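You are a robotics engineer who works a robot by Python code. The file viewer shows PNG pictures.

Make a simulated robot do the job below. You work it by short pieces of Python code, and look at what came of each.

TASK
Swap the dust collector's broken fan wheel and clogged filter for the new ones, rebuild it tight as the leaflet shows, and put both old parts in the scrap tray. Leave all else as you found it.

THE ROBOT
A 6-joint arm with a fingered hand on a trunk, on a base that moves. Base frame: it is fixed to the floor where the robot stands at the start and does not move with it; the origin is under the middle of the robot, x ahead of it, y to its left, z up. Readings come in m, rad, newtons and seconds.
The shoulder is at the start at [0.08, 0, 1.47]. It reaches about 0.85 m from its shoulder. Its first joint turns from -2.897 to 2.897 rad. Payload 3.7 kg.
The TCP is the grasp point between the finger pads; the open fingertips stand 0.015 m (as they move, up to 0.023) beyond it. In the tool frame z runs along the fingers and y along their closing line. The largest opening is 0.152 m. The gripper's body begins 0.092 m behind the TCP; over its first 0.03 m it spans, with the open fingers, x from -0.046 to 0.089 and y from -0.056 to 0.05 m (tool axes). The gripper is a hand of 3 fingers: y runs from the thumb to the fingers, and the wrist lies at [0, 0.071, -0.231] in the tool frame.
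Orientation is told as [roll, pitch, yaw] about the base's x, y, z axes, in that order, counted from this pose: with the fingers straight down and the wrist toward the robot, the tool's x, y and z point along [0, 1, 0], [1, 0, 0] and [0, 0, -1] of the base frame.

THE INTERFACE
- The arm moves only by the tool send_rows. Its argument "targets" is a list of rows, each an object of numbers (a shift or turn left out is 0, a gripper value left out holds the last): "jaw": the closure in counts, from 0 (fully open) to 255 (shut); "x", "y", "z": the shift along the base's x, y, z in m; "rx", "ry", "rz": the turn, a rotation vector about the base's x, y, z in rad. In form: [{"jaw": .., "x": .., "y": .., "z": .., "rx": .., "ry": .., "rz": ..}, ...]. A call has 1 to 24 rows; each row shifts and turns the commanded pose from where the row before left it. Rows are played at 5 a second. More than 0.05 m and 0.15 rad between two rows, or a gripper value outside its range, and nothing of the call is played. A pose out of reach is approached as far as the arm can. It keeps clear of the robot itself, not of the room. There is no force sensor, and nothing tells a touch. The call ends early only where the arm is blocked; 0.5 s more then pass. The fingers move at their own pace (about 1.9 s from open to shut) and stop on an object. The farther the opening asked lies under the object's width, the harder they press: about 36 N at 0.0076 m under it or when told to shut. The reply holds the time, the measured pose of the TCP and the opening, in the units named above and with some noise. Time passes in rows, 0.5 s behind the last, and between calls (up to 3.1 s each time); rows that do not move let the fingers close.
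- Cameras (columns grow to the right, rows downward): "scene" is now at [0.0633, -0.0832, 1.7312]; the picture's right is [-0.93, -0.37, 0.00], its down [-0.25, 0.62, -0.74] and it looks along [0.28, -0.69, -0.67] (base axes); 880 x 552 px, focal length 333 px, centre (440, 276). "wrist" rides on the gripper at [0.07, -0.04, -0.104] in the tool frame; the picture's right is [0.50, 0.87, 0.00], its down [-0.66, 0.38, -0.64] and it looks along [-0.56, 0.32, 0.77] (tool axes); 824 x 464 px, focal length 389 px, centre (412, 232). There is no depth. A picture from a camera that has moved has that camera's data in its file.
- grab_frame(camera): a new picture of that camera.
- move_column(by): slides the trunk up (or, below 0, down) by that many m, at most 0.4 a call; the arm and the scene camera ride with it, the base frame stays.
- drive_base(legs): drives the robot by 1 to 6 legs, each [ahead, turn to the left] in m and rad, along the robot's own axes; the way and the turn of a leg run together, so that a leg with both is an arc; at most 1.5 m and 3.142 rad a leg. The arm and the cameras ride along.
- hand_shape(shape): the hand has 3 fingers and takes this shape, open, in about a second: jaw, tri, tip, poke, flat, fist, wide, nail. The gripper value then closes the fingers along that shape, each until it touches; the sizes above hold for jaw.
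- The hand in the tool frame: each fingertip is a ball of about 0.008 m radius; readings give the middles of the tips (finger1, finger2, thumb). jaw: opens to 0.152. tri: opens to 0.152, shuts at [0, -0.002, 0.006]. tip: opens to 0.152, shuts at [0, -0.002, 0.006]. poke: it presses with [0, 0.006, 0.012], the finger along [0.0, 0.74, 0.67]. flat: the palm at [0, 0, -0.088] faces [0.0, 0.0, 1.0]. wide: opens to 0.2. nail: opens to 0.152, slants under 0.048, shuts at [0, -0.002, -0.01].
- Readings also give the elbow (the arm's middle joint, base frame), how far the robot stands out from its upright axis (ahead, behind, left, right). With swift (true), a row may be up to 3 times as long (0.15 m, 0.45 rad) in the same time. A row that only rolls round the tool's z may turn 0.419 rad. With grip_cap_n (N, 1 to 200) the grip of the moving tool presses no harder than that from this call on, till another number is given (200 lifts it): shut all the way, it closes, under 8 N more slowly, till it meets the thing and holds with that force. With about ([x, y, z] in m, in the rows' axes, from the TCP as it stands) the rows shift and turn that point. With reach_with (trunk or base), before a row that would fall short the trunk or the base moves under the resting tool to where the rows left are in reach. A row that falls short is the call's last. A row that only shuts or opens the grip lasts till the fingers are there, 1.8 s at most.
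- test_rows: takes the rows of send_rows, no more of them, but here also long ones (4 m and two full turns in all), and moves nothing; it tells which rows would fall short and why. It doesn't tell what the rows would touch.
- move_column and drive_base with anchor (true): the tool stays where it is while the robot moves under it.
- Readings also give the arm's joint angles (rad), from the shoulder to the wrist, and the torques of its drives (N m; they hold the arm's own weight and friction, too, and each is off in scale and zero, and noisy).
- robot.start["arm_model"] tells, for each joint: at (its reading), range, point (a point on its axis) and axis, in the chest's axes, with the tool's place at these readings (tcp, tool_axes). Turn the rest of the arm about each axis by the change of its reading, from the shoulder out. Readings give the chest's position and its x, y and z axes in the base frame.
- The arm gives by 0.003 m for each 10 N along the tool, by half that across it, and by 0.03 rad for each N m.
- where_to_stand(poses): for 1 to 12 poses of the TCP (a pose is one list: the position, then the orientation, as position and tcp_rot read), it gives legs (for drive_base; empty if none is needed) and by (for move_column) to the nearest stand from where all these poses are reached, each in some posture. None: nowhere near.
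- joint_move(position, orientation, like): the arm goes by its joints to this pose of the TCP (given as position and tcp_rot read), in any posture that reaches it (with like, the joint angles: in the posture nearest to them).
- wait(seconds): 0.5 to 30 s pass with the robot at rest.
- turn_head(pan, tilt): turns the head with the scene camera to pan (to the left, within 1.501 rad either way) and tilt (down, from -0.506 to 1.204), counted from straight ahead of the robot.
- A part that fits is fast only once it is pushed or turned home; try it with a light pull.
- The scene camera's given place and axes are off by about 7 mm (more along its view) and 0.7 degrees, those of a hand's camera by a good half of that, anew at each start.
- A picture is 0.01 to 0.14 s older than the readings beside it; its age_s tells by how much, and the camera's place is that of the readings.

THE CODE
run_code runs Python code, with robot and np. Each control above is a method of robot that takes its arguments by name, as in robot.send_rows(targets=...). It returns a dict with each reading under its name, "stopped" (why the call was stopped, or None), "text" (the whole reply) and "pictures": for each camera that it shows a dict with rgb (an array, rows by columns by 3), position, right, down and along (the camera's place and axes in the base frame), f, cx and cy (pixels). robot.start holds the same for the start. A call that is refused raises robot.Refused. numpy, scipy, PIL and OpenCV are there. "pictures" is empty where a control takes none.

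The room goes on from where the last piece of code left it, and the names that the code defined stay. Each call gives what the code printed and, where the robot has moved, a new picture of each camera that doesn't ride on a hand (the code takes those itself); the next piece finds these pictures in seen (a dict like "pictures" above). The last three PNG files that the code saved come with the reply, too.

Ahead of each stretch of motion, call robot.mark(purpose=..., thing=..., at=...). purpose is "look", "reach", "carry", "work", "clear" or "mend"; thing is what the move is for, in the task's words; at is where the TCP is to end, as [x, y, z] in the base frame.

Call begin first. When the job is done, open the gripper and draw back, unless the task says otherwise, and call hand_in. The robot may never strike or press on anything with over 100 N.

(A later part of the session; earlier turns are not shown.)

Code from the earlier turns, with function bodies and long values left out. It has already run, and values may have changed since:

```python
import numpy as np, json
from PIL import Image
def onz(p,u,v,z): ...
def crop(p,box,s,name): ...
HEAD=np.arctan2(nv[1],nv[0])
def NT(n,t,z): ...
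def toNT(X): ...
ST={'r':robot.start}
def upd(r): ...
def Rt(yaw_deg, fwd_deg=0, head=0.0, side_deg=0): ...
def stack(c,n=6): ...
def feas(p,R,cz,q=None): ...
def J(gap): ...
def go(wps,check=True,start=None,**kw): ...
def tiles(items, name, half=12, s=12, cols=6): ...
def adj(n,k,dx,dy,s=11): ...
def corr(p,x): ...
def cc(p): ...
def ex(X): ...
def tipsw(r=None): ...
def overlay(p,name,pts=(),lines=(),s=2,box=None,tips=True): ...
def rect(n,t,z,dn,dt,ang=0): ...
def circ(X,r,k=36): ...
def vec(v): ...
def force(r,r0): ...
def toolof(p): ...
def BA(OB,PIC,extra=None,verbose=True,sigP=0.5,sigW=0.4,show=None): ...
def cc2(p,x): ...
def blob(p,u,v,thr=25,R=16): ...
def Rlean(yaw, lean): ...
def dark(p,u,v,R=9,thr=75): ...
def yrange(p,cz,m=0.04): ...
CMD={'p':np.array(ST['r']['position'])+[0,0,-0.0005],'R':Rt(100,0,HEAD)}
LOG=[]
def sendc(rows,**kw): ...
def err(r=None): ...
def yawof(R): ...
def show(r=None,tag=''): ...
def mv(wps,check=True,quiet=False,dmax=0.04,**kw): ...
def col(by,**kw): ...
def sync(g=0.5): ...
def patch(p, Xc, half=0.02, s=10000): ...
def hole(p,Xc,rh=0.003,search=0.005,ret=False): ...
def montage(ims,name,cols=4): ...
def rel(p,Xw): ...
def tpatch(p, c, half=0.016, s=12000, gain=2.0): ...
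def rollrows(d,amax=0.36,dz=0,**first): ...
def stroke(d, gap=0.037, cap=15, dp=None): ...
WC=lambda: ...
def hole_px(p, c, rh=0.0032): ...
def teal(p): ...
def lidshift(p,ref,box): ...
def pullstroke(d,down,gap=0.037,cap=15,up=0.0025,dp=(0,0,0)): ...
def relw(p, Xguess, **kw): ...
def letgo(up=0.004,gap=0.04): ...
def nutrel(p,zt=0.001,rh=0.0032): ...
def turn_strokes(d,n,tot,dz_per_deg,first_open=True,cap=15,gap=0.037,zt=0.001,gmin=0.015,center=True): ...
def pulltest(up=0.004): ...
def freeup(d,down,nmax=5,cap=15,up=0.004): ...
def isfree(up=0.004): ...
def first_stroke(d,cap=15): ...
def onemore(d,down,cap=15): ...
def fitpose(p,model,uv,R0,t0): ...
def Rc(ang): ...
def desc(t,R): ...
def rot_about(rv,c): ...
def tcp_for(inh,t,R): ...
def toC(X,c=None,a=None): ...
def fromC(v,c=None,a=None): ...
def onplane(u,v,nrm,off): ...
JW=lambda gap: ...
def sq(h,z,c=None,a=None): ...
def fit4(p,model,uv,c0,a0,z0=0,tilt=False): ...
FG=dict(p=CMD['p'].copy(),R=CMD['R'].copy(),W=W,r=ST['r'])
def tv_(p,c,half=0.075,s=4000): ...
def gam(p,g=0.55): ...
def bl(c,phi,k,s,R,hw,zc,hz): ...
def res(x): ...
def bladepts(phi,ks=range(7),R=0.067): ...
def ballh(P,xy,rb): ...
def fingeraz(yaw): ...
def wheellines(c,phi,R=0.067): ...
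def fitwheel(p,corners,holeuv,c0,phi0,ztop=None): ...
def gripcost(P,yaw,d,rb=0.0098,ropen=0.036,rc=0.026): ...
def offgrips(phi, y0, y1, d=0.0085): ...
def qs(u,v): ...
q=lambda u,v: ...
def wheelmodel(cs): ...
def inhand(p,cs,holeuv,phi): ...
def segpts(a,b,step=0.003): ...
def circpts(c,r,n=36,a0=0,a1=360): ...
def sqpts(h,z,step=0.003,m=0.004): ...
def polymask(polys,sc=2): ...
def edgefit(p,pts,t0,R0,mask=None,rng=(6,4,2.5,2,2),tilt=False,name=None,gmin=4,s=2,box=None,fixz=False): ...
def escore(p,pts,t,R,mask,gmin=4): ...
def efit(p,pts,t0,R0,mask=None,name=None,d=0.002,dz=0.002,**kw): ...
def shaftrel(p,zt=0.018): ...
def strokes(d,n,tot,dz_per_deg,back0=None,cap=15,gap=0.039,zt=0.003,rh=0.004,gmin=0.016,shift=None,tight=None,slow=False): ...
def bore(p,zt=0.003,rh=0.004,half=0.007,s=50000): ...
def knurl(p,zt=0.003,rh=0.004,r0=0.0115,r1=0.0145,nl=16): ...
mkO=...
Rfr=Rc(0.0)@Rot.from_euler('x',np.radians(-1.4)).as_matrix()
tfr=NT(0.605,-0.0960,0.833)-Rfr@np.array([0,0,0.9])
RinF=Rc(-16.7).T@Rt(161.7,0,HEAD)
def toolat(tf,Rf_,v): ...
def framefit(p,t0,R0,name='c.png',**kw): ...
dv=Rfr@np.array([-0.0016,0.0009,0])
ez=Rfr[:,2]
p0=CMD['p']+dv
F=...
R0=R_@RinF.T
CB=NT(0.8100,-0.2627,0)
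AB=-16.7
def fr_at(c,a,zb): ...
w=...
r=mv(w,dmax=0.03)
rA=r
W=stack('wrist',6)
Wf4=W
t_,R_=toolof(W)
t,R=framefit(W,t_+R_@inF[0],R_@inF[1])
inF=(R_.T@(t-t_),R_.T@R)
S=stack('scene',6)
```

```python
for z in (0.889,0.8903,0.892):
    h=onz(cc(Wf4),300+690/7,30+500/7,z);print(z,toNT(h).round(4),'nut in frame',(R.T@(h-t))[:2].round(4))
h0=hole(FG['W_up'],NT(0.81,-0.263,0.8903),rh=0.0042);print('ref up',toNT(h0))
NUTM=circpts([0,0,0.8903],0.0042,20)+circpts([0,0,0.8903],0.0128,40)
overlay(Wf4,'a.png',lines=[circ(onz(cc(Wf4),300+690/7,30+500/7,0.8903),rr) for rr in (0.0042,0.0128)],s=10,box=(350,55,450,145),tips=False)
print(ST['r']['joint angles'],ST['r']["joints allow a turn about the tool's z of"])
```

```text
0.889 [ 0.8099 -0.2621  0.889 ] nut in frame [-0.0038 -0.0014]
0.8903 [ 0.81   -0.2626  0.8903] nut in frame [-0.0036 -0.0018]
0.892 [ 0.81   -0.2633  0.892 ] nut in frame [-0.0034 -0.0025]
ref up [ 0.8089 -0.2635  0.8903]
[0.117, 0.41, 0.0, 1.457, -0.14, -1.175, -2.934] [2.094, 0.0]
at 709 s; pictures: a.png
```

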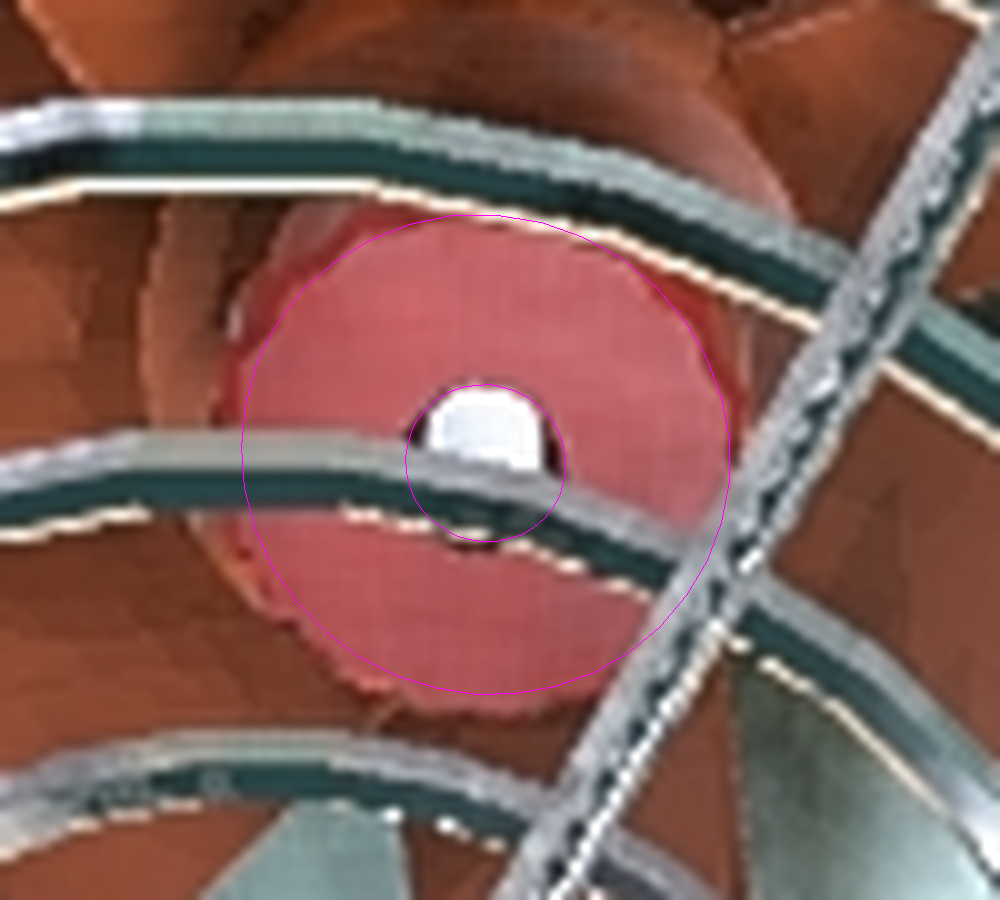

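```python
cF=CMD['p']+CMD['R']@(inF[0]+inF[1]@np.array([0,0,0.9]))
w=rot_about([0,0,np.radians(-0.35)],cF);w['p']=w['p']+NT(-0.0034,-0.0005,-0.004);w['n']=2
r=mv([w]);print(force(r,rA).round(1))
def frame_check(name='a.png'):
    global inF
    W=stack('wrist',6);t_,R_=toolof(W);t,R=framefit(W,t_+R_@inF[0],R_@inF[1],name=None,d=0.001,dz=0);inF=(R_.T@(t-t_),R_.T@R)
    t2,R2,n,m=edgefit(W,circpts([0,0,0.8903],0.0042,24)+circpts([0,0,0.8903],0.0128,48),CB,np.eye(3),rng=(3,2,1.5),fixz=True,name=name,s=10,box=(345,60,445,150))
    c=t+R@[0,0,0.9];print('nut',toNT(t2).round(4),'frame-nut',(toNT(c-t2)*1000).round(1)[:2]);return W
Wf5=frame_check()
```

```text
t 710.3 NT [ 0.7995 -0.2608  0.9825] yaw 161.6 err mm [3.  1.8 1. ] deg [ 0.1 -0.3 -0. ] gap 0.1718 tau [-0.25, 14.41, -0.24, 7.47, -0.19, 1.07, -0.19]
[-0.2 -0.1 -0.2]
pos [ 0.8095 -0.2624  0.9898] ang -16.8 tilt(front up, left up) -0.1 0.1 n 337 med 0.26 score 11.97
   tool in frame [-0.0099 -0.0027  0.9216] centre [ 0.8096 -0.2624  0.9598] rot err [ 0.1  -0.25  0.05]
nut [ 0.8098 -0.2621  0.    ] frame-nut [-0.3 -0.3]
at 710 s; pictures: scene, a.png
```

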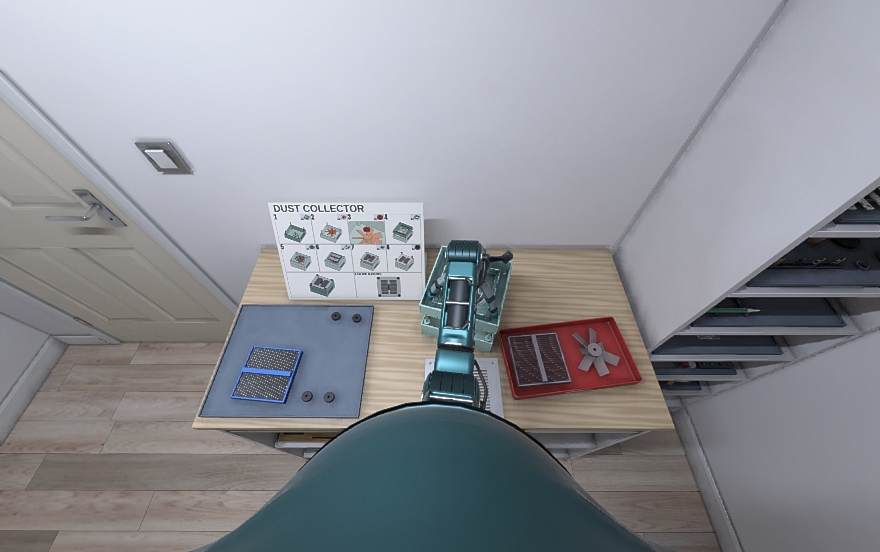

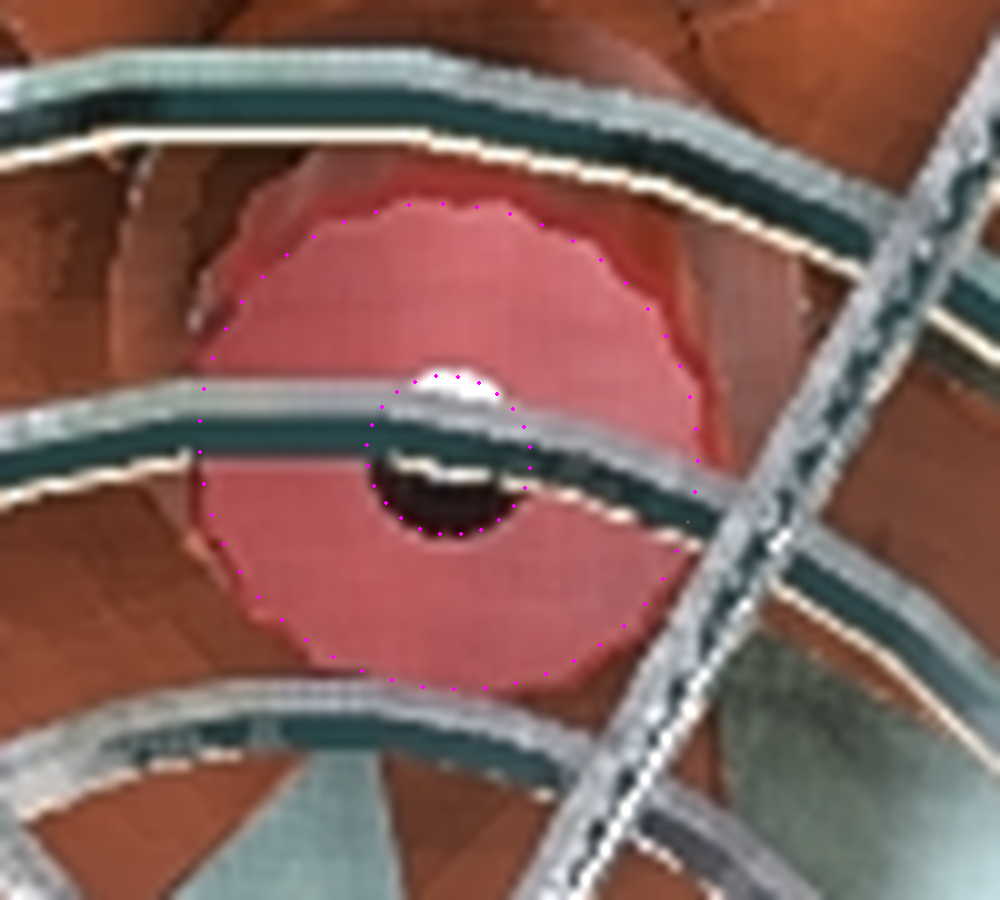

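```python
r=mv([dict(p=CMD['p']+NT(0.0004,0.0003,-0.012),d=0.003)]);F=force(r,rA);print(F.round(1))
Wf6=frame_check()
```

```text
t 711.8 NT [ 0.7993 -0.2599  0.9713] yaw 161.6 err mm [2.4 2.4 1.8] deg [ 0.1 -0.3 -0. ] gap 0.1717 tau [0.46, 13.77, -0.08, 7.81, -0.11, 1.02, -0.21]
[-0.7 -0.   0.4]
pos [ 0.8086 -0.2618  0.9779] ang -16.7 tilt(front up, left up) -0.2 0.0 n 338 med 0.27 score 11.87
   tool in frame [-0.0098 -0.0027  0.9216] centre [ 0.8087 -0.2618  0.9479] rot err [ 0.1  -0.19  0.02]
nut [ 0.8087 -0.2628  0.    ] frame-nut [-0.  1.]
at 712 s; pictures: scene, a.png
```

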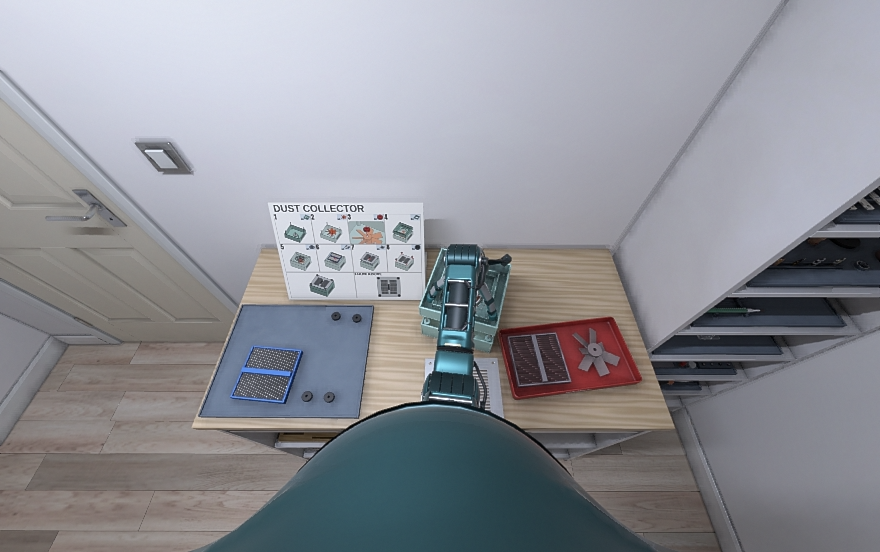

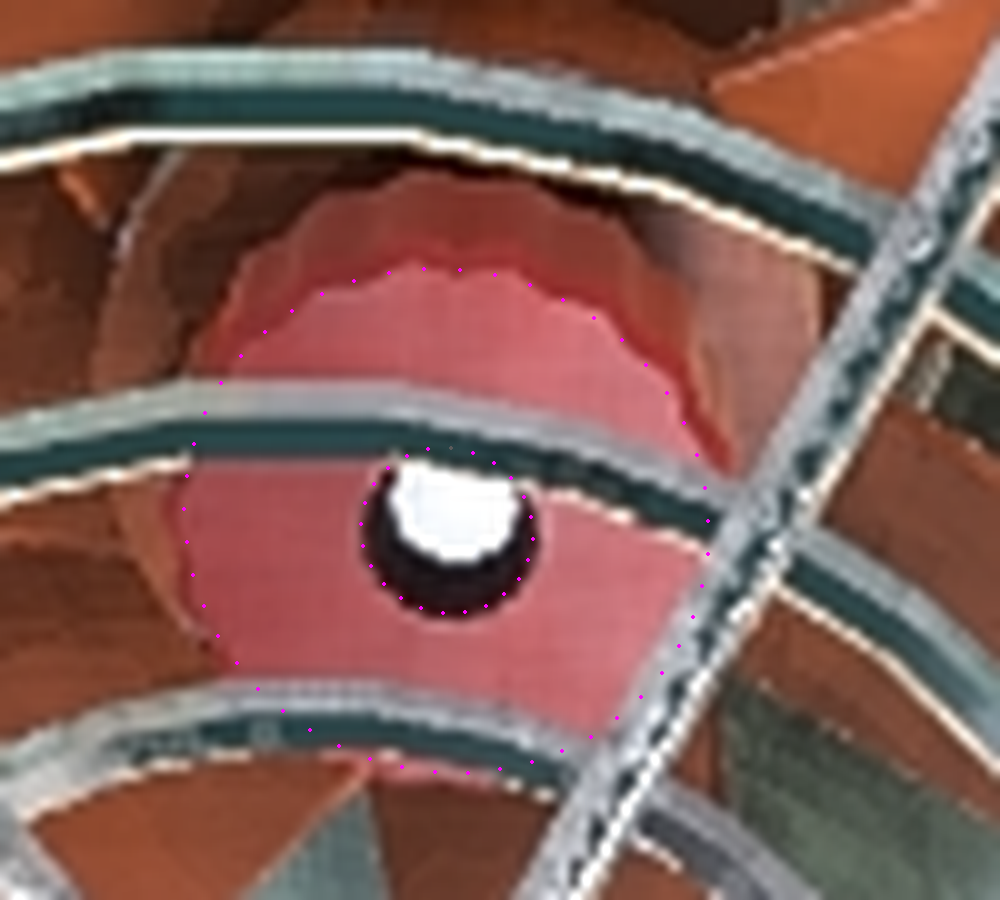

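```python
r=mv([dict(p=CMD['p']+NT(0.0003,-0.0005,-0.03),d=0.008)]);F=force(r,rA);print(F.round(1))
assert F[2]>-3
r=mv([dict(p=CMD['p']+NT(0,0,-0.014),d=0.007),dict(p=CMD['p']+NT(0,0,-0.0225),d=0.004)]);F=force(r,rA);print(F.round(1))
W=stack('wrist',6);Wf7=W;t_,R_=toolof(W);t,R=framefit(W,t_+R_@inF[0],R_@inF[1],d=0.001,dz=0)
```

```text
t 713.1 NT [ 0.8005 -0.2616  0.9393] yaw 161.5 err mm [ 3.2  1.3 -0.2] deg [ 0.  -0.1 -0.1] gap 0.1722 tau [0.1, 13.57, -0.17, 7.93, -0.24, 1.12, -0.13]
[-0.1 -0.2  0.1]
 t 714.6 NT [ 0.7998 -0.2615  0.9203] yaw 161.8 err mm [2.6 1.4 3.3] deg [-0.2 -0.   0.3] gap 0.1722 tau [0.41, 11.5, -0.16, 6.15, -0.39, 0.52, -0.15]
[-1.3 -0.7 -3.8]
pos [ 0.8104 -0.2612  0.9278] ang -16.6 tilt(front up, left up) -0.0 -0.3 n 341 med 0.25 score 11.70
   tool in frame [-0.0098 -0.0027  0.9214] centre [ 0.8103 -0.2613  0.8978] rot err [ 0.18 -0.15  0.01]
at 715 s; pictures: scene, c.png
```

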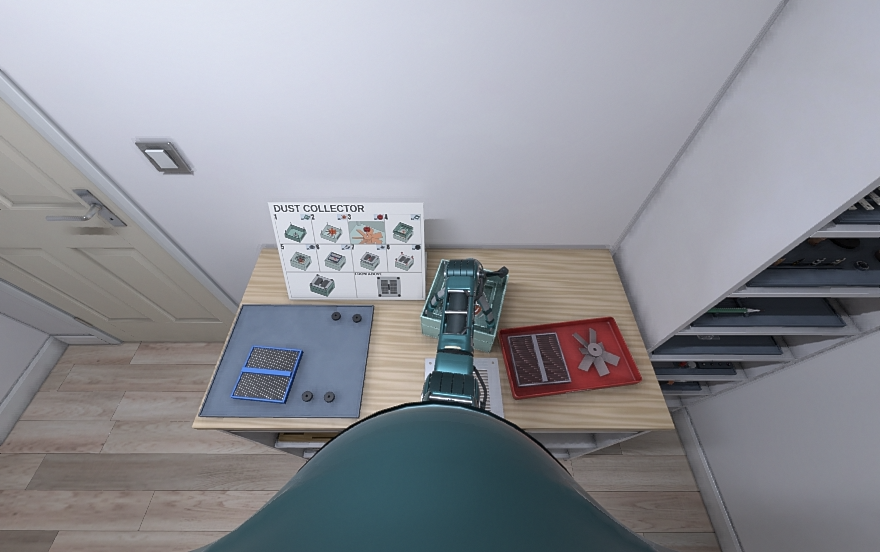

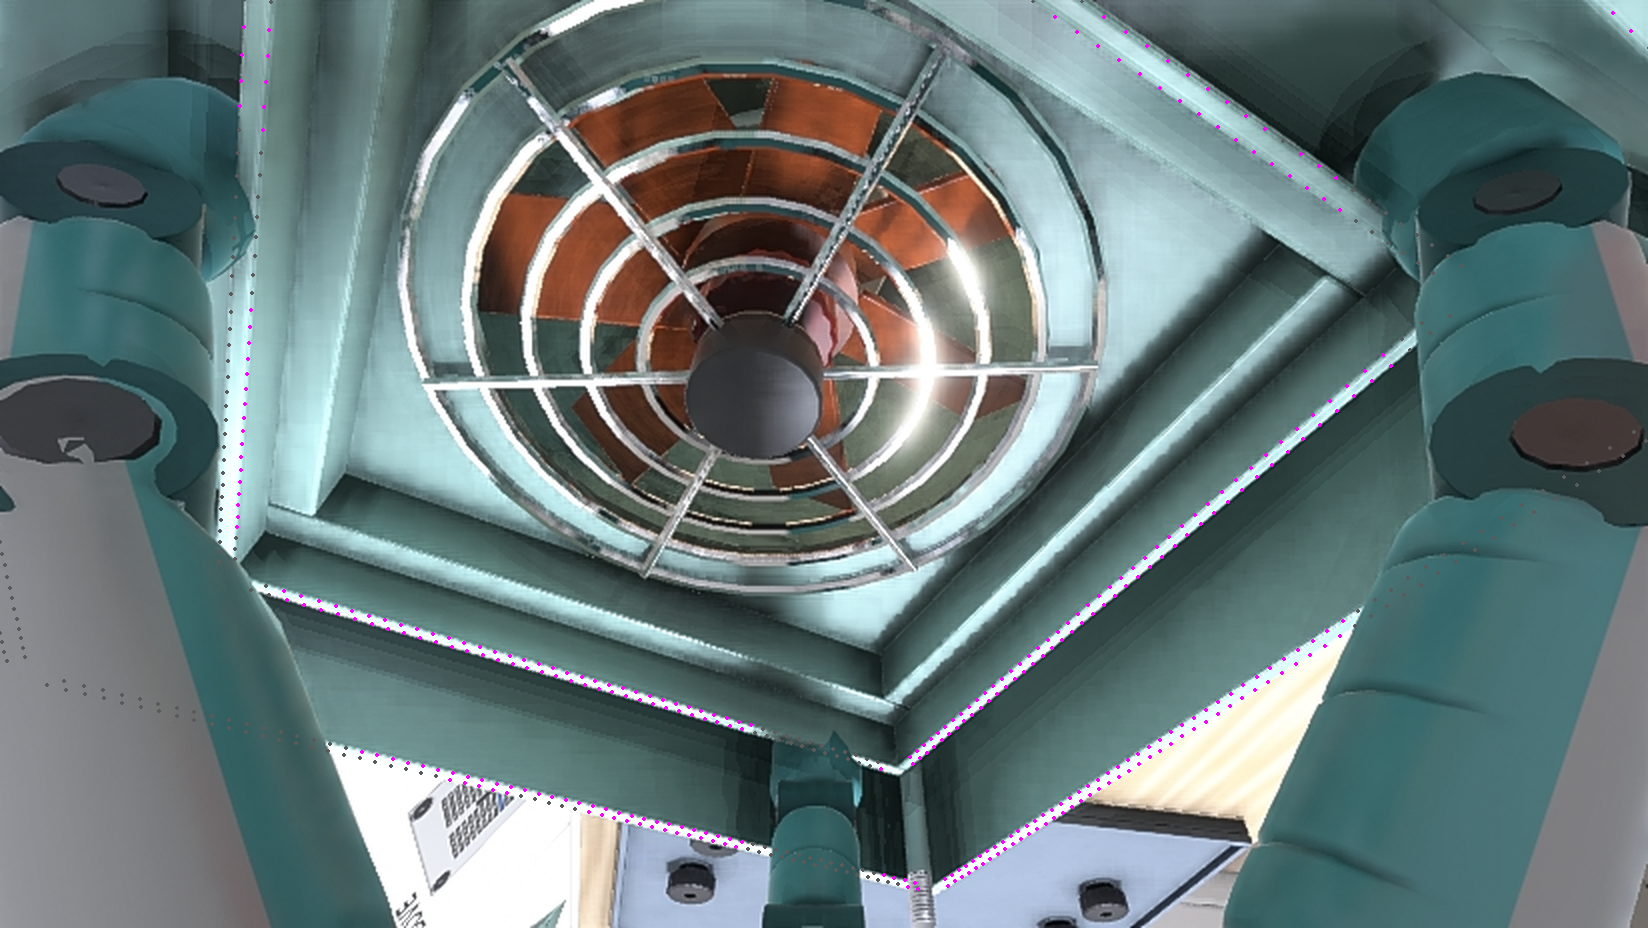

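```python
e1=Rc(AB)[:,0];e2=Rc(AB)[:,1]
robot.mark(purpose='clear',thing='middle frame',at=[float(v) for v in CMD['p']+[0,0,0.075]])
r=sendc([dict(jaw=JW(0.1792)),vec(-0.002*e1+[0,0,0.001])]);show(r);print(r['fingertips'])
r=mv([dict(p=CMD['p']+[0,0,0.032],d=0.011),dict(p=CMD['p']+[0,0,0.075],d=0.03)])
W=stack('wrist',6);Wf8=W;tF,RF=framefit(W,CB+[0,0,-0.002],Rc(AB))
S=stack('scene',8);crop(S,(220,330,320,420),11,'a.png')
for cz in (1.473,1.44,1.40,1.36): print(cz,yrange(NT(0.625,0.267,0.868),cz),yrange(NT(0.625,0.267,0.92),cz),yrange(NT(0.70,0.05,0.99),cz),yrange(NT(0.80,-0.26,1.0),cz),yrange(NT(0.80,-0.26,0.947),cz))
```

```text
t 715.9 NT [ 0.7978 -0.262   0.9194] yaw 161.4 err mm [2.5 0.3 1.4] deg [ 0.  -0.2 -0.1] gap 0.1807 tau [0.14, 12.04, -0.3, 5.94, -0.23, 0.56, -0.26]
[[0.0839, 0.0477, -0.0021], [-0.0833, 0.0483, -0.002], [-0.0006, -0.0947, -0.0023]]
 t 717.3 NT [ 0.7985 -0.262   0.9952] yaw 161.6 err mm [3.2 0.3 2.2] deg [-0.1 -0.4 -0. ] gap 0.1789 tau [-0.01, 12.69, -0.14, 5.72, -0.08, 0.72, -0.2]
pos [ 0.8091 -0.2628  0.9298] ang -16.8 tilt(front up, left up) -0.0 -0.2 n 558 med 0.25 score 11.99
   tool in frame [-0.0108 -0.0034  0.9958] centre [ 0.809  -0.2629  0.8998] rot err [ 0.27 -0.61  0.15]
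1.473 None (186, 186, 0) (108, 186, 78) (30, 162, 132) (60, 162, 102)
1.44 None (168, 186, 18) (117, 186, 69) (69, 162, 93) (42, 162, 120)
1.4 (174, 186, 12) (153, 186, 33) (129, 186, 57) (81, 159, 78) (63, 162, 99)
1.36 (156, 186, 30) (138, 186, 48) (138, 186, 48) (93, 159, 66) (78, 159, 81)
at 717 s; pictures: scene, c.png, a.png
```

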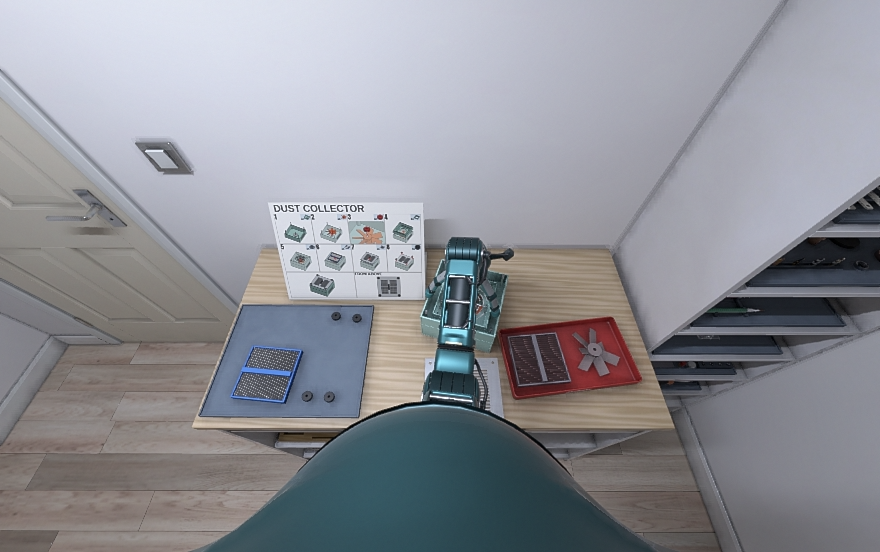

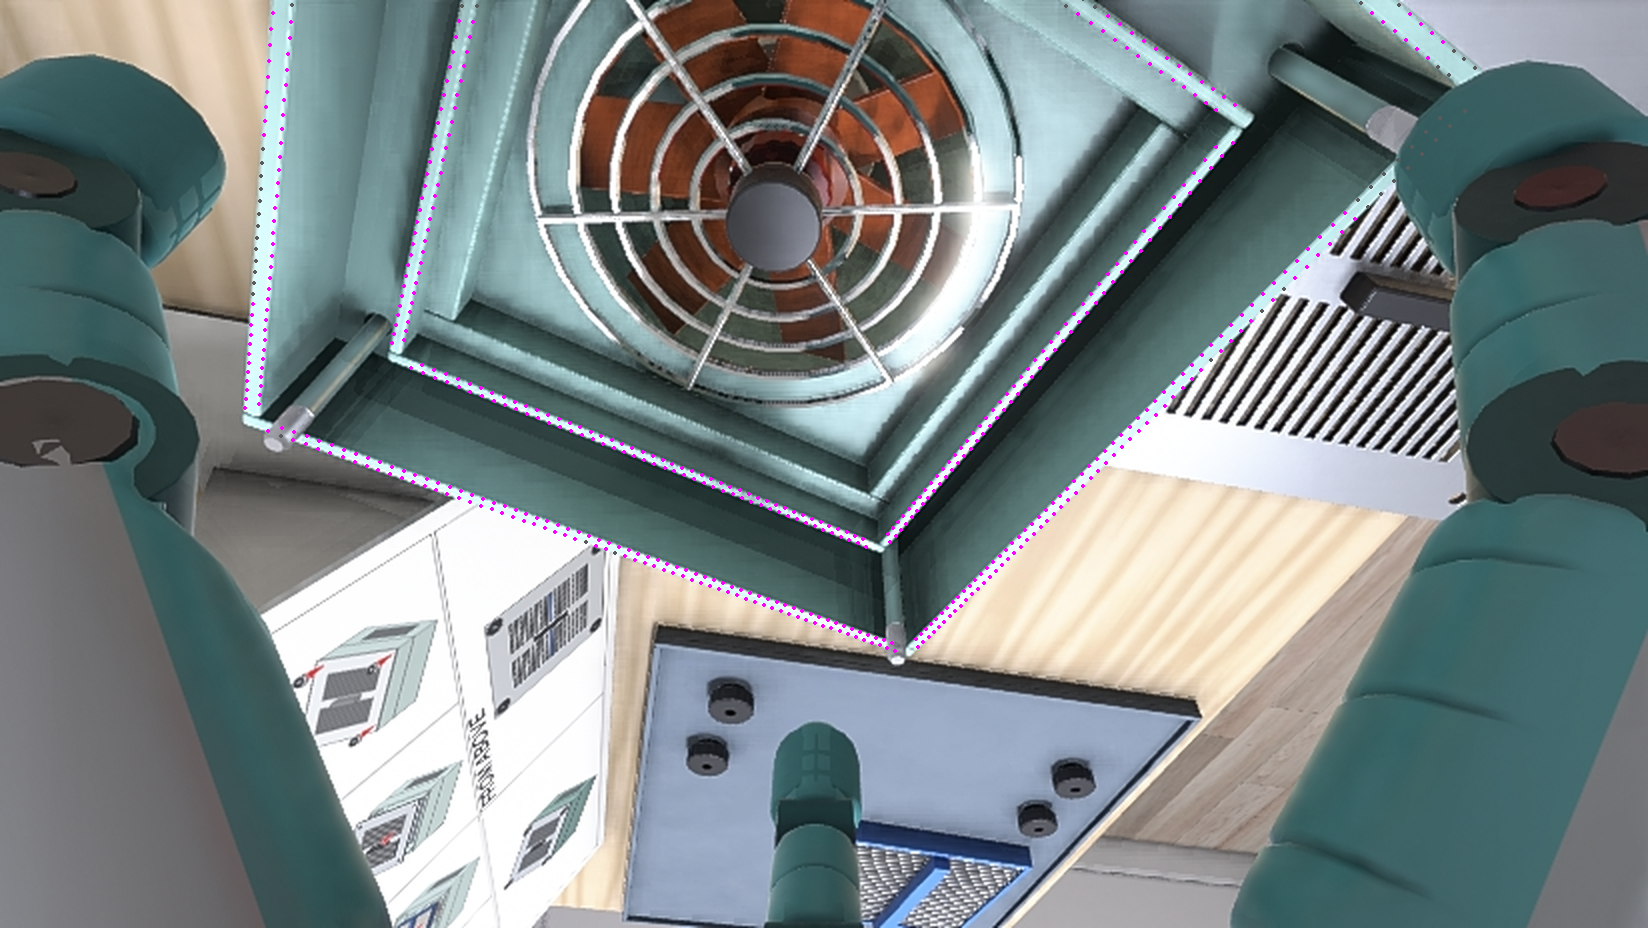

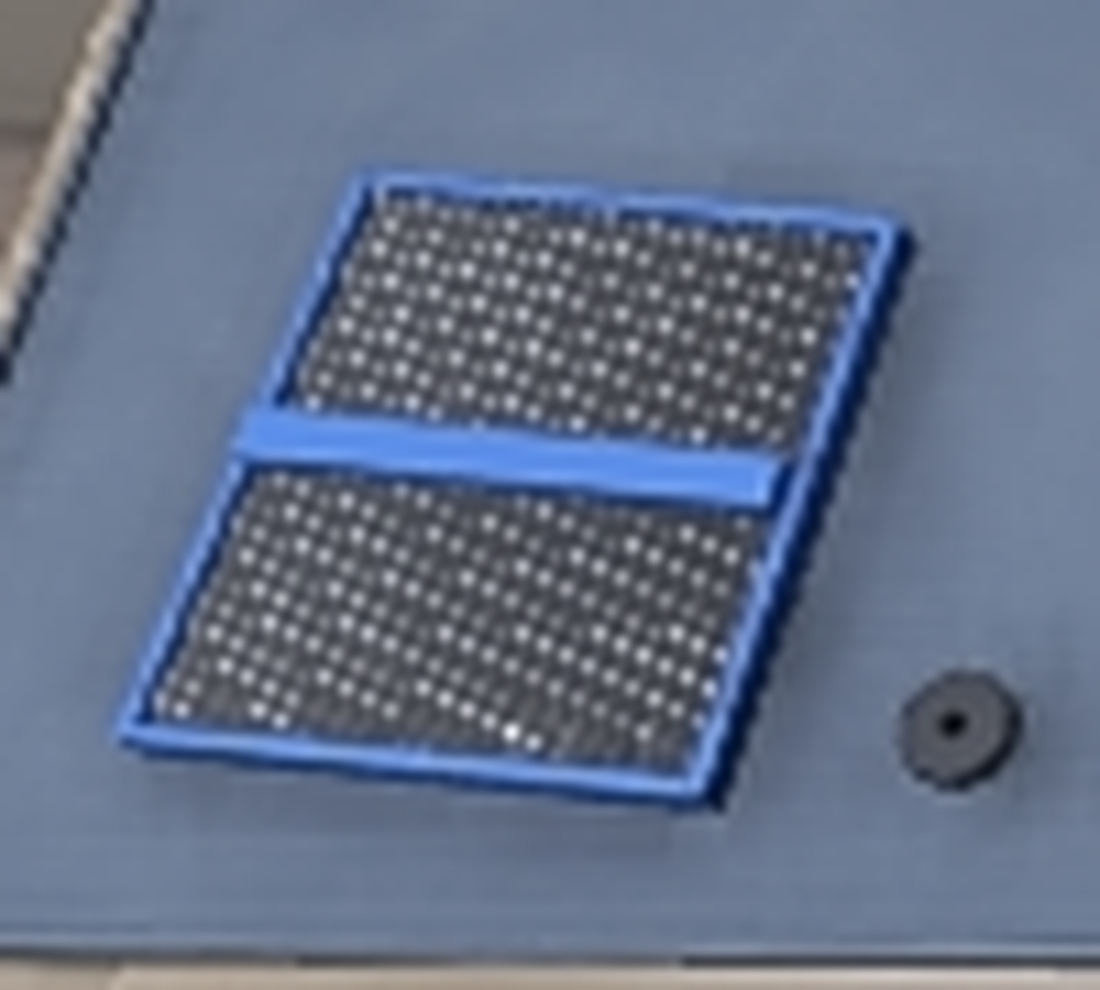

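```python
cn=[toNT(onz(cc(S),220+u/11,330+v/11,0.8515)) for u,v in ((355,172),(900,215),(708,798),(112,740))];cn=np.array(cn);print(cn.round(4))
cfil=cn.mean(0);d=(cn[0]-cn[3])+(cn[1]-cn[2]);d2=(cn[0]-cn[1])+(cn[3]-cn[2])
afil=(np.degrees(np.arctan2(d[1],d[0]))+np.degrees(np.arctan2(d2[1],d2[0]))-90)/2;print(cfil,afil)
Rfi=Rt(180+afil,0,HEAD);print(toNT(Rfi[:,1]),toNT(Rc(afil)[:,0]))
print('tool y at 178.4',toNT(Rt(178.4,0,HEAD)[:,1]))
```

```text
[[0.7038 0.3289 0.8515]
 [0.6921 0.1893 0.8515]
 [0.5521 0.1999 0.8515]
 [0.5651 0.3401 0.8515]]
[0.6283 0.2646 0.8515] -4.751209065469439
[-0.9966  0.0828  0.    ] [ 0.9966 -0.0828  0.    ]
tool y at 178.4 [-0.9996  0.0279  0.    ]
at 717 s; pictures: none, as the robot has not moved
```

```python
for dy in (1.8,3,4.5):
    print(dy,robot.test_rows(targets=[dict(rz=float(np.radians(dy)),x=0.002),dict(z=-0.046)])['text'][:400])
for y in (162,163.3,164.5): print(y,feas(NT(0.801,-0.26,0.947),Rt(y,0,HEAD),1.473),feas(NT(0.801,-0.26,0.97),Rt(y,0,HEAD),1.473)[0])
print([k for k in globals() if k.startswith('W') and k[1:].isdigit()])
```

```text
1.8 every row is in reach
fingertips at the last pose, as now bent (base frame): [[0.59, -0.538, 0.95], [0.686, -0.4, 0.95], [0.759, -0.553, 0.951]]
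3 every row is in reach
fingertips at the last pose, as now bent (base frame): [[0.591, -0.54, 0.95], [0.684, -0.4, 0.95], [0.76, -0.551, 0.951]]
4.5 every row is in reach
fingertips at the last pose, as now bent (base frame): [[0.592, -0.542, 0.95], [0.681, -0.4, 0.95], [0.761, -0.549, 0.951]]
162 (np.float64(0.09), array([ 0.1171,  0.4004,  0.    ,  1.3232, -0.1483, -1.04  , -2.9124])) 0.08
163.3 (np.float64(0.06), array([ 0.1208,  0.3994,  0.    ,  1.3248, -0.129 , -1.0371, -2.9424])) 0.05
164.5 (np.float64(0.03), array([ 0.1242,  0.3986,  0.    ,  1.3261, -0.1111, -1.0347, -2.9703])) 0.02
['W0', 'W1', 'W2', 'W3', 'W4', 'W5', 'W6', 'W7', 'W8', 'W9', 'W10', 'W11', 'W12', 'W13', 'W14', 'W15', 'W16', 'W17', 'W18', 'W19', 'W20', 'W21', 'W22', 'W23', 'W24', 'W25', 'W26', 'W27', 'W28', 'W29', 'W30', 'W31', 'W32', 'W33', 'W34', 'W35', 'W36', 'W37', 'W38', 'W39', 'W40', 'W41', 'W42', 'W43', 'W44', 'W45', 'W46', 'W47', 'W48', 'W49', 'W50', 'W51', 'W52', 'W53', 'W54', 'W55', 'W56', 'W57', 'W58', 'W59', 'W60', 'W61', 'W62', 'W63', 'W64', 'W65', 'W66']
at 717 s; pictures: scene
```

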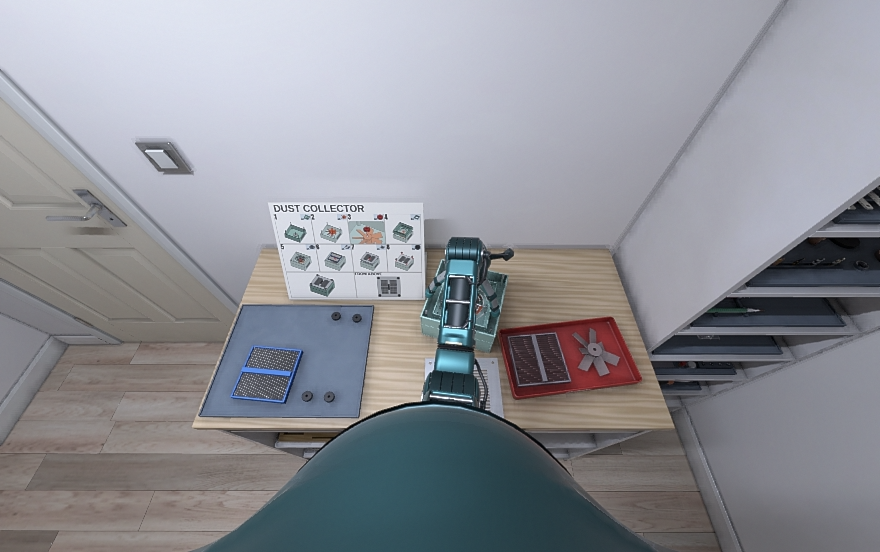

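```python
for i,(p,R,r) in enumerate(LOG):
    if 395<r['t']<445: print(i,r['t'],toNT(p).round(4),round(yawof(R),1),r['position'][2],r['finger_gap'],r['shape'],r['fingertips'])
montage([Image.fromarray(globals()['W%d'%k]['rgb']).resize((618,348)) for k in range(55,64)],'a.png',cols=3)
```

```text
89 397.0 [ 0.7023 -0.3239  0.9637] 152.0 0.9645 0.0194 tri [[0.0132, 0.0084, 0.006], [-0.0173, 0.0098, 0.0069], [0.0001, -0.0157, 0.0055]]
90 397.7 [ 0.7023 -0.3239  0.9677] 152.0 0.964 0.0194 tri [[0.0132, 0.0084, 0.006], [-0.0173, 0.0098, 0.0069], [0.0001, -0.0157, 0.0055]]
91 402.6 [ 0.7023 -0.3239  0.9637] 152.0 0.9673 0.0182 tri [[0.0164, 0.0088, 0.0054], [-0.0173, 0.0098, 0.0069], [0.0, -0.0139, 0.0054]]
92 403.3 [ 0.7023 -0.3239  0.9677] 152.0 0.9693 0.0182 tri [[0.0161, 0.0105, 0.0057], [-0.0173, 0.0098, 0.0069], [0.0, -0.0139, 0.0054]]
93 404.7 [ 0.7023 -0.3239  0.9717] 152.0 0.9751 0.0188 tri [[0.0168, 0.0099, 0.0068], [-0.0173, 0.0098, 0.0069], [0.0007, -0.014, 0.0051]]
94 408.6 [0.565  0.088  0.8505] 125.0 0.8529 0.0189 tri [[0.0168, 0.0099, 0.0068], [-0.0159, 0.0086, 0.0064], [-0.0006, -0.0138, 0.0061]]
95 410.6 [0.565  0.088  0.8525] 125.0 0.8544 0.0415 tri [[0.0255, 0.0138, 0.0057], [-0.0244, 0.0139, 0.0055], [-0.0005, -0.0279, 0.0063]]
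96 411.4 [0.565 0.088 0.885] 125.0 0.8864 0.0415 tri [[0.0255, 0.0138, 0.0057], [-0.0244, 0.0139, 0.0055], [-0.0005, -0.0279, 0.0063]]
97 414.6 [ 0.811 -0.258  1.   ] 73.0 1.0025 0.0507 tri [[0.0292, 0.0173, 0.0063], [-0.0285, 0.0174, 0.006], [0.0003, -0.0329, 0.0064]]
98 415.9 [ 0.8113 -0.2578  0.9622] 73.0 0.9627 0.0444 tri [[0.0265, 0.0152, 0.0063], [-0.0256, 0.0153, 0.0068], [0.0006, -0.0311, 0.0058]]
99 418.0 [ 0.8113 -0.2578  0.9622] 73.0 0.9626 0.0149 tri [[0.0118, 0.0074, 0.0064], [-0.0093, 0.005, 0.0079], [-0.0004, -0.0211, 0.0067]]
100 419.3 [ 0.8113 -0.2578  0.9842] 73.0 0.9832 0.014 tri [[0.0073, 0.0036, 0.003], [-0.0062, 0.0048, 0.0049], [-0.0002, -0.0202, 0.0066]]
101 420.6 [ 0.8119 -0.256   0.9934] 73.0 0.9936 0.0139 tri [[0.0073, 0.0036, 0.003], [-0.0057, 0.0034, 0.005], [-0.0002, -0.0202, 0.0066]]
102 424.3 [ 0.5709 -0.2418  0.8813] 90.8 0.8796 0.0139 tri [[0.0073, 0.0036, 0.003], [-0.0057, 0.0034, 0.005], [-0.0002, -0.0202, 0.0066]]
103 425.5 [ 0.5709 -0.2418  0.852 ] 90.8 0.8515 0.014 tri [[0.0057, 0.0038, 0.0034], [-0.0057, 0.0034, 0.005], [-0.0002, -0.0202, 0.0066]]
104 427.1 [ 0.5709 -0.2418  0.853 ] 90.8 0.8514 0.0458 tri [[0.0268, 0.0157, 0.0058], [-0.0275, 0.0151, 0.0064], [0.0004, -0.031, 0.0064]]
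105 428.1 [ 0.5709 -0.2418  0.897 ] 90.8 0.8957 0.0458 tri [[0.0268, 0.0157, 0.0058], [-0.0275, 0.0151, 0.0064], [0.0004, -0.031, 0.0064]]
106 431.1 [ 0.79 -0.26  1.03] 155.0 1.0266 0.0495 tri [[0.0282, 0.0164, 0.0059], [-0.0294, 0.0168, 0.006], [0.0, -0.0333, 0.0061]]
107 432.7 [ 0.806 -0.261  0.975] 160.0 0.9731 0.0495 tri [[0.0282, 0.0164, 0.0059], [-0.0294, 0.0168, 0.006], [0.0, -0.0333, 0.0061]]
108 434.0 [ 0.8007 -0.2595  0.9435] 161.0 0.9472 0.0415 tri [[0.0272, 0.0146, 0.006], [-0.0261, 0.0149, 0.0058], [-0.0002, -0.0302, 0.0069]]
109 435.3 [ 0.8007 -0.2595  0.9435] 161.0 0.9471 0.0165 tri [[0.0124, 0.0066, 0.0061], [-0.0105, 0.0072, 0.0066], [0.0003, -0.0205, 0.0067]]
110 436.4 [ 0.8007 -0.2595  0.9585] 161.0 0.9608 0.0127 tri [[0.006, 0.0035, 0.0054], [-0.0066, 0.0037, 0.0061], [0.0003, -0.0205, 0.0067]]
111 437.4 [ 0.8007 -0.2595  1.0005] 161.0 1.0002 0.0126 tri [[0.006, 0.0035, 0.0054], [-0.0066, 0.0037, 0.0061], [0.0003, -0.0205, 0.0067]]
112 440.5 [ 0.664 -0.444  0.895] 94.0 0.8956 0.0121 tri [[0.006, 0.0035, 0.0054], [-0.0066, 0.0037, 0.0061], [0.0003, -0.0205, 0.0067]]
113 442.0 [ 0.664 -0.449  0.866] 94.0 0.8684 0.0121 tri [[0.006, 0.0035, 0.0054], [-0.0066, 0.0037, 0.0061], [0.0003, -0.0205, 0.0067]]
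114 443.6 [ 0.664 -0.449  0.867] 94.0 0.8683 0.0448 tri [[0.0258, 0.0156, 0.0062], [-0.0257, 0.015, 0.0064], [0.0, -0.0326, 0.0055]]
115 444.6 [ 0.664 -0.449  0.92 ] 94.0 0.9224 0.0445 tri [[0.0258, 0.0156, 0.0062], [-0.0257, 0.015, 0.0064], [-0.0002, -0.0308, 0.0064]]
at 717 s; pictures: a.png
```

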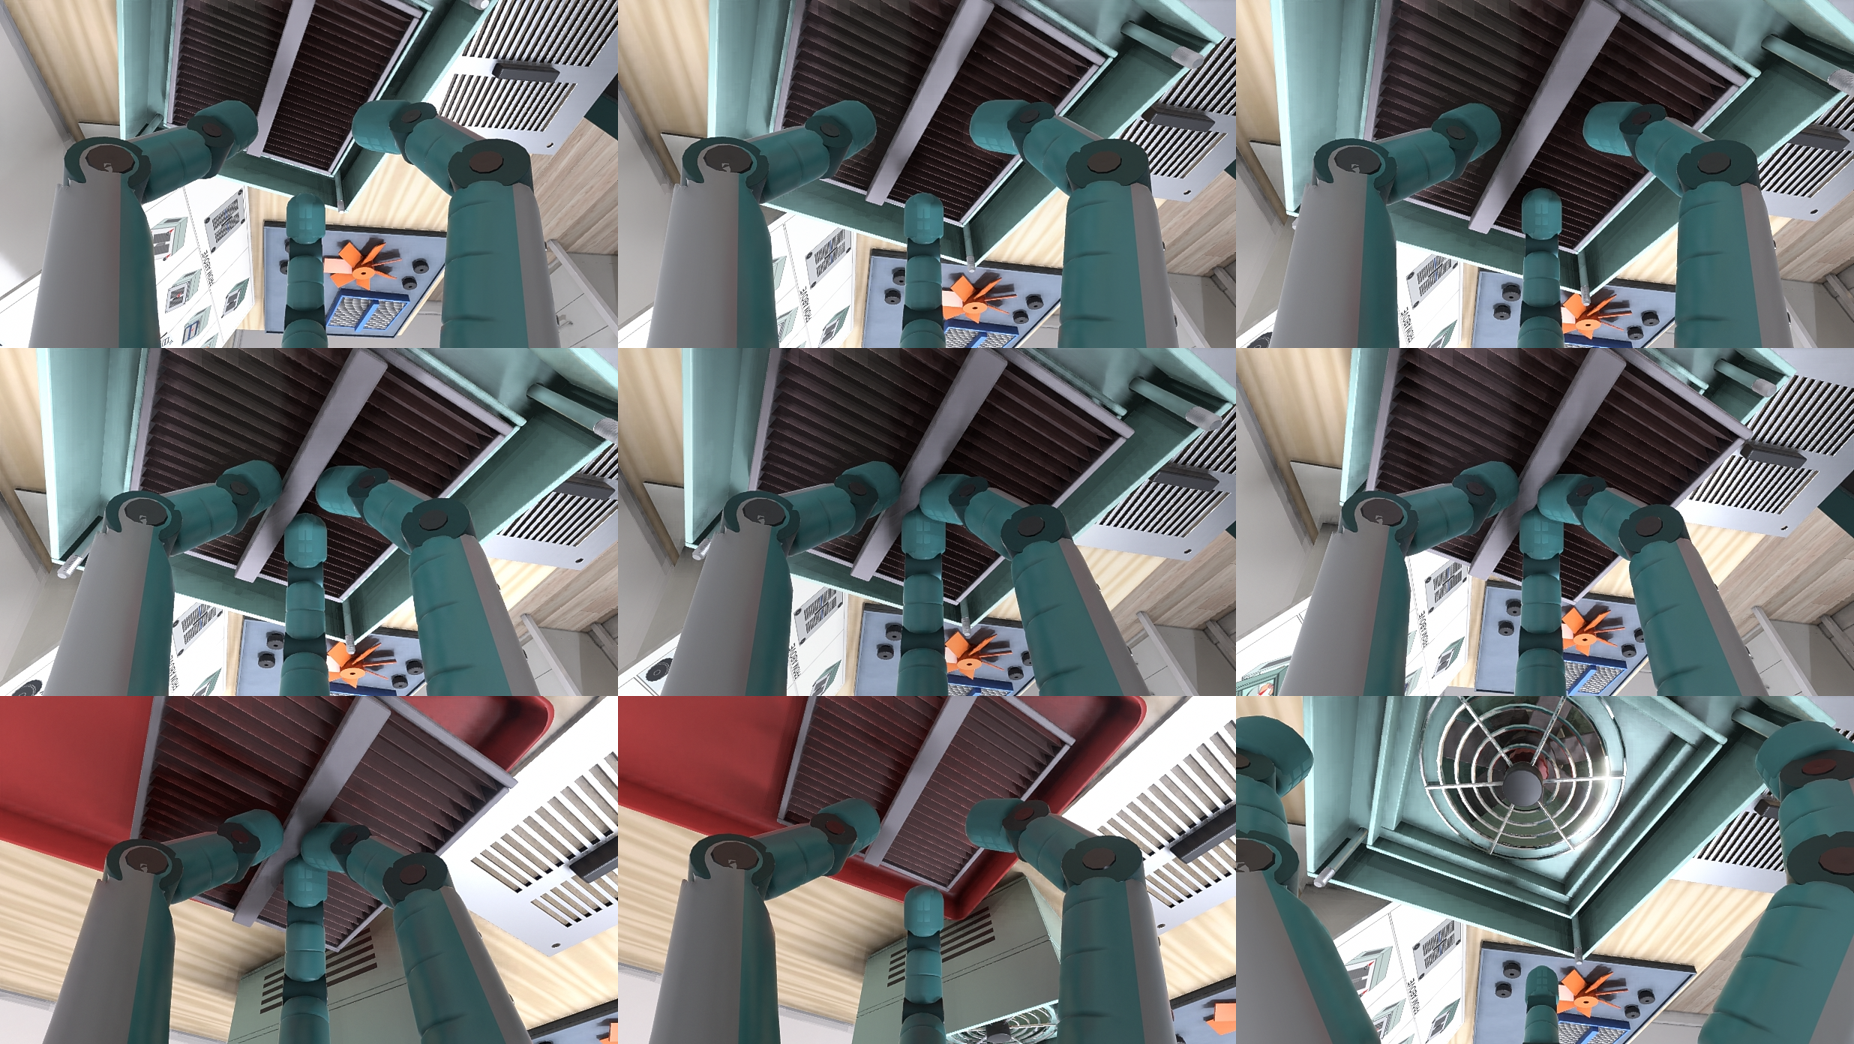

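```python
Rfi=Rt(180+afil-0.5,0,HEAD)
gF=NT(cfil[0],cfil[1],0.8675)+0.009*Rfi[:,1]
robot.mark(purpose='reach',thing='new filter',at=[float(v) for v in gF])
r=upd(robot.hand_shape(shape='tri'))
r=mv([dict(p=NT(0.74,-0.08,1.005),R=Rt(168,0,HEAD),jaw=J(0.046)),dict(p=gF+[0,0,0.128],R=Rfi)],dmax=0.045)
r=col(-0.10);rA=r
W=stack('wrist',4);Wi1=W
FIL=sqpts(0.07,0.014,m=0.003)+segpts([0.0055,-0.062,0.024],[0.0055,0.062,0.024])+segpts([-0.0055,-0.062,0.024],[-0.0055,0.062,0.024])
tI,RI=efit(W,FIL,NT(cfil[0],cfil[1],0.8375),Rc(afil),mkO,name='c.png');print(rel(W,tI))
```

```text
t 722.2 NT [0.6206 0.266  0.9947] yaw 174.6 err mm [ 1.3  0.6 -0.8] deg [-0.2 -0.4 -0.1] gap 0.0457 tau [0.13, 15.35, -0.33, 6.1, -0.49, 0.43, -0.19]
col t 723.9 NT [0.6234 0.2666 0.8961] yaw 174.7 err mm [4.  1.3 0.6] deg [-0.1 -0.3 -0.1] gap 0.0457 tau [0.08, 16.09, -0.19, 5.67, -0.55, 0.45, -0.14]
chest 1.3764
pos [0.6248 0.2641 0.8375] ang -5.5 tilt(front up, left up) -0.0 0.0 n 119 med 0.24 score 6.08
[ 0.0013 -0.0028  0.0575]
at 724 s; pictures: scene, c.png
```

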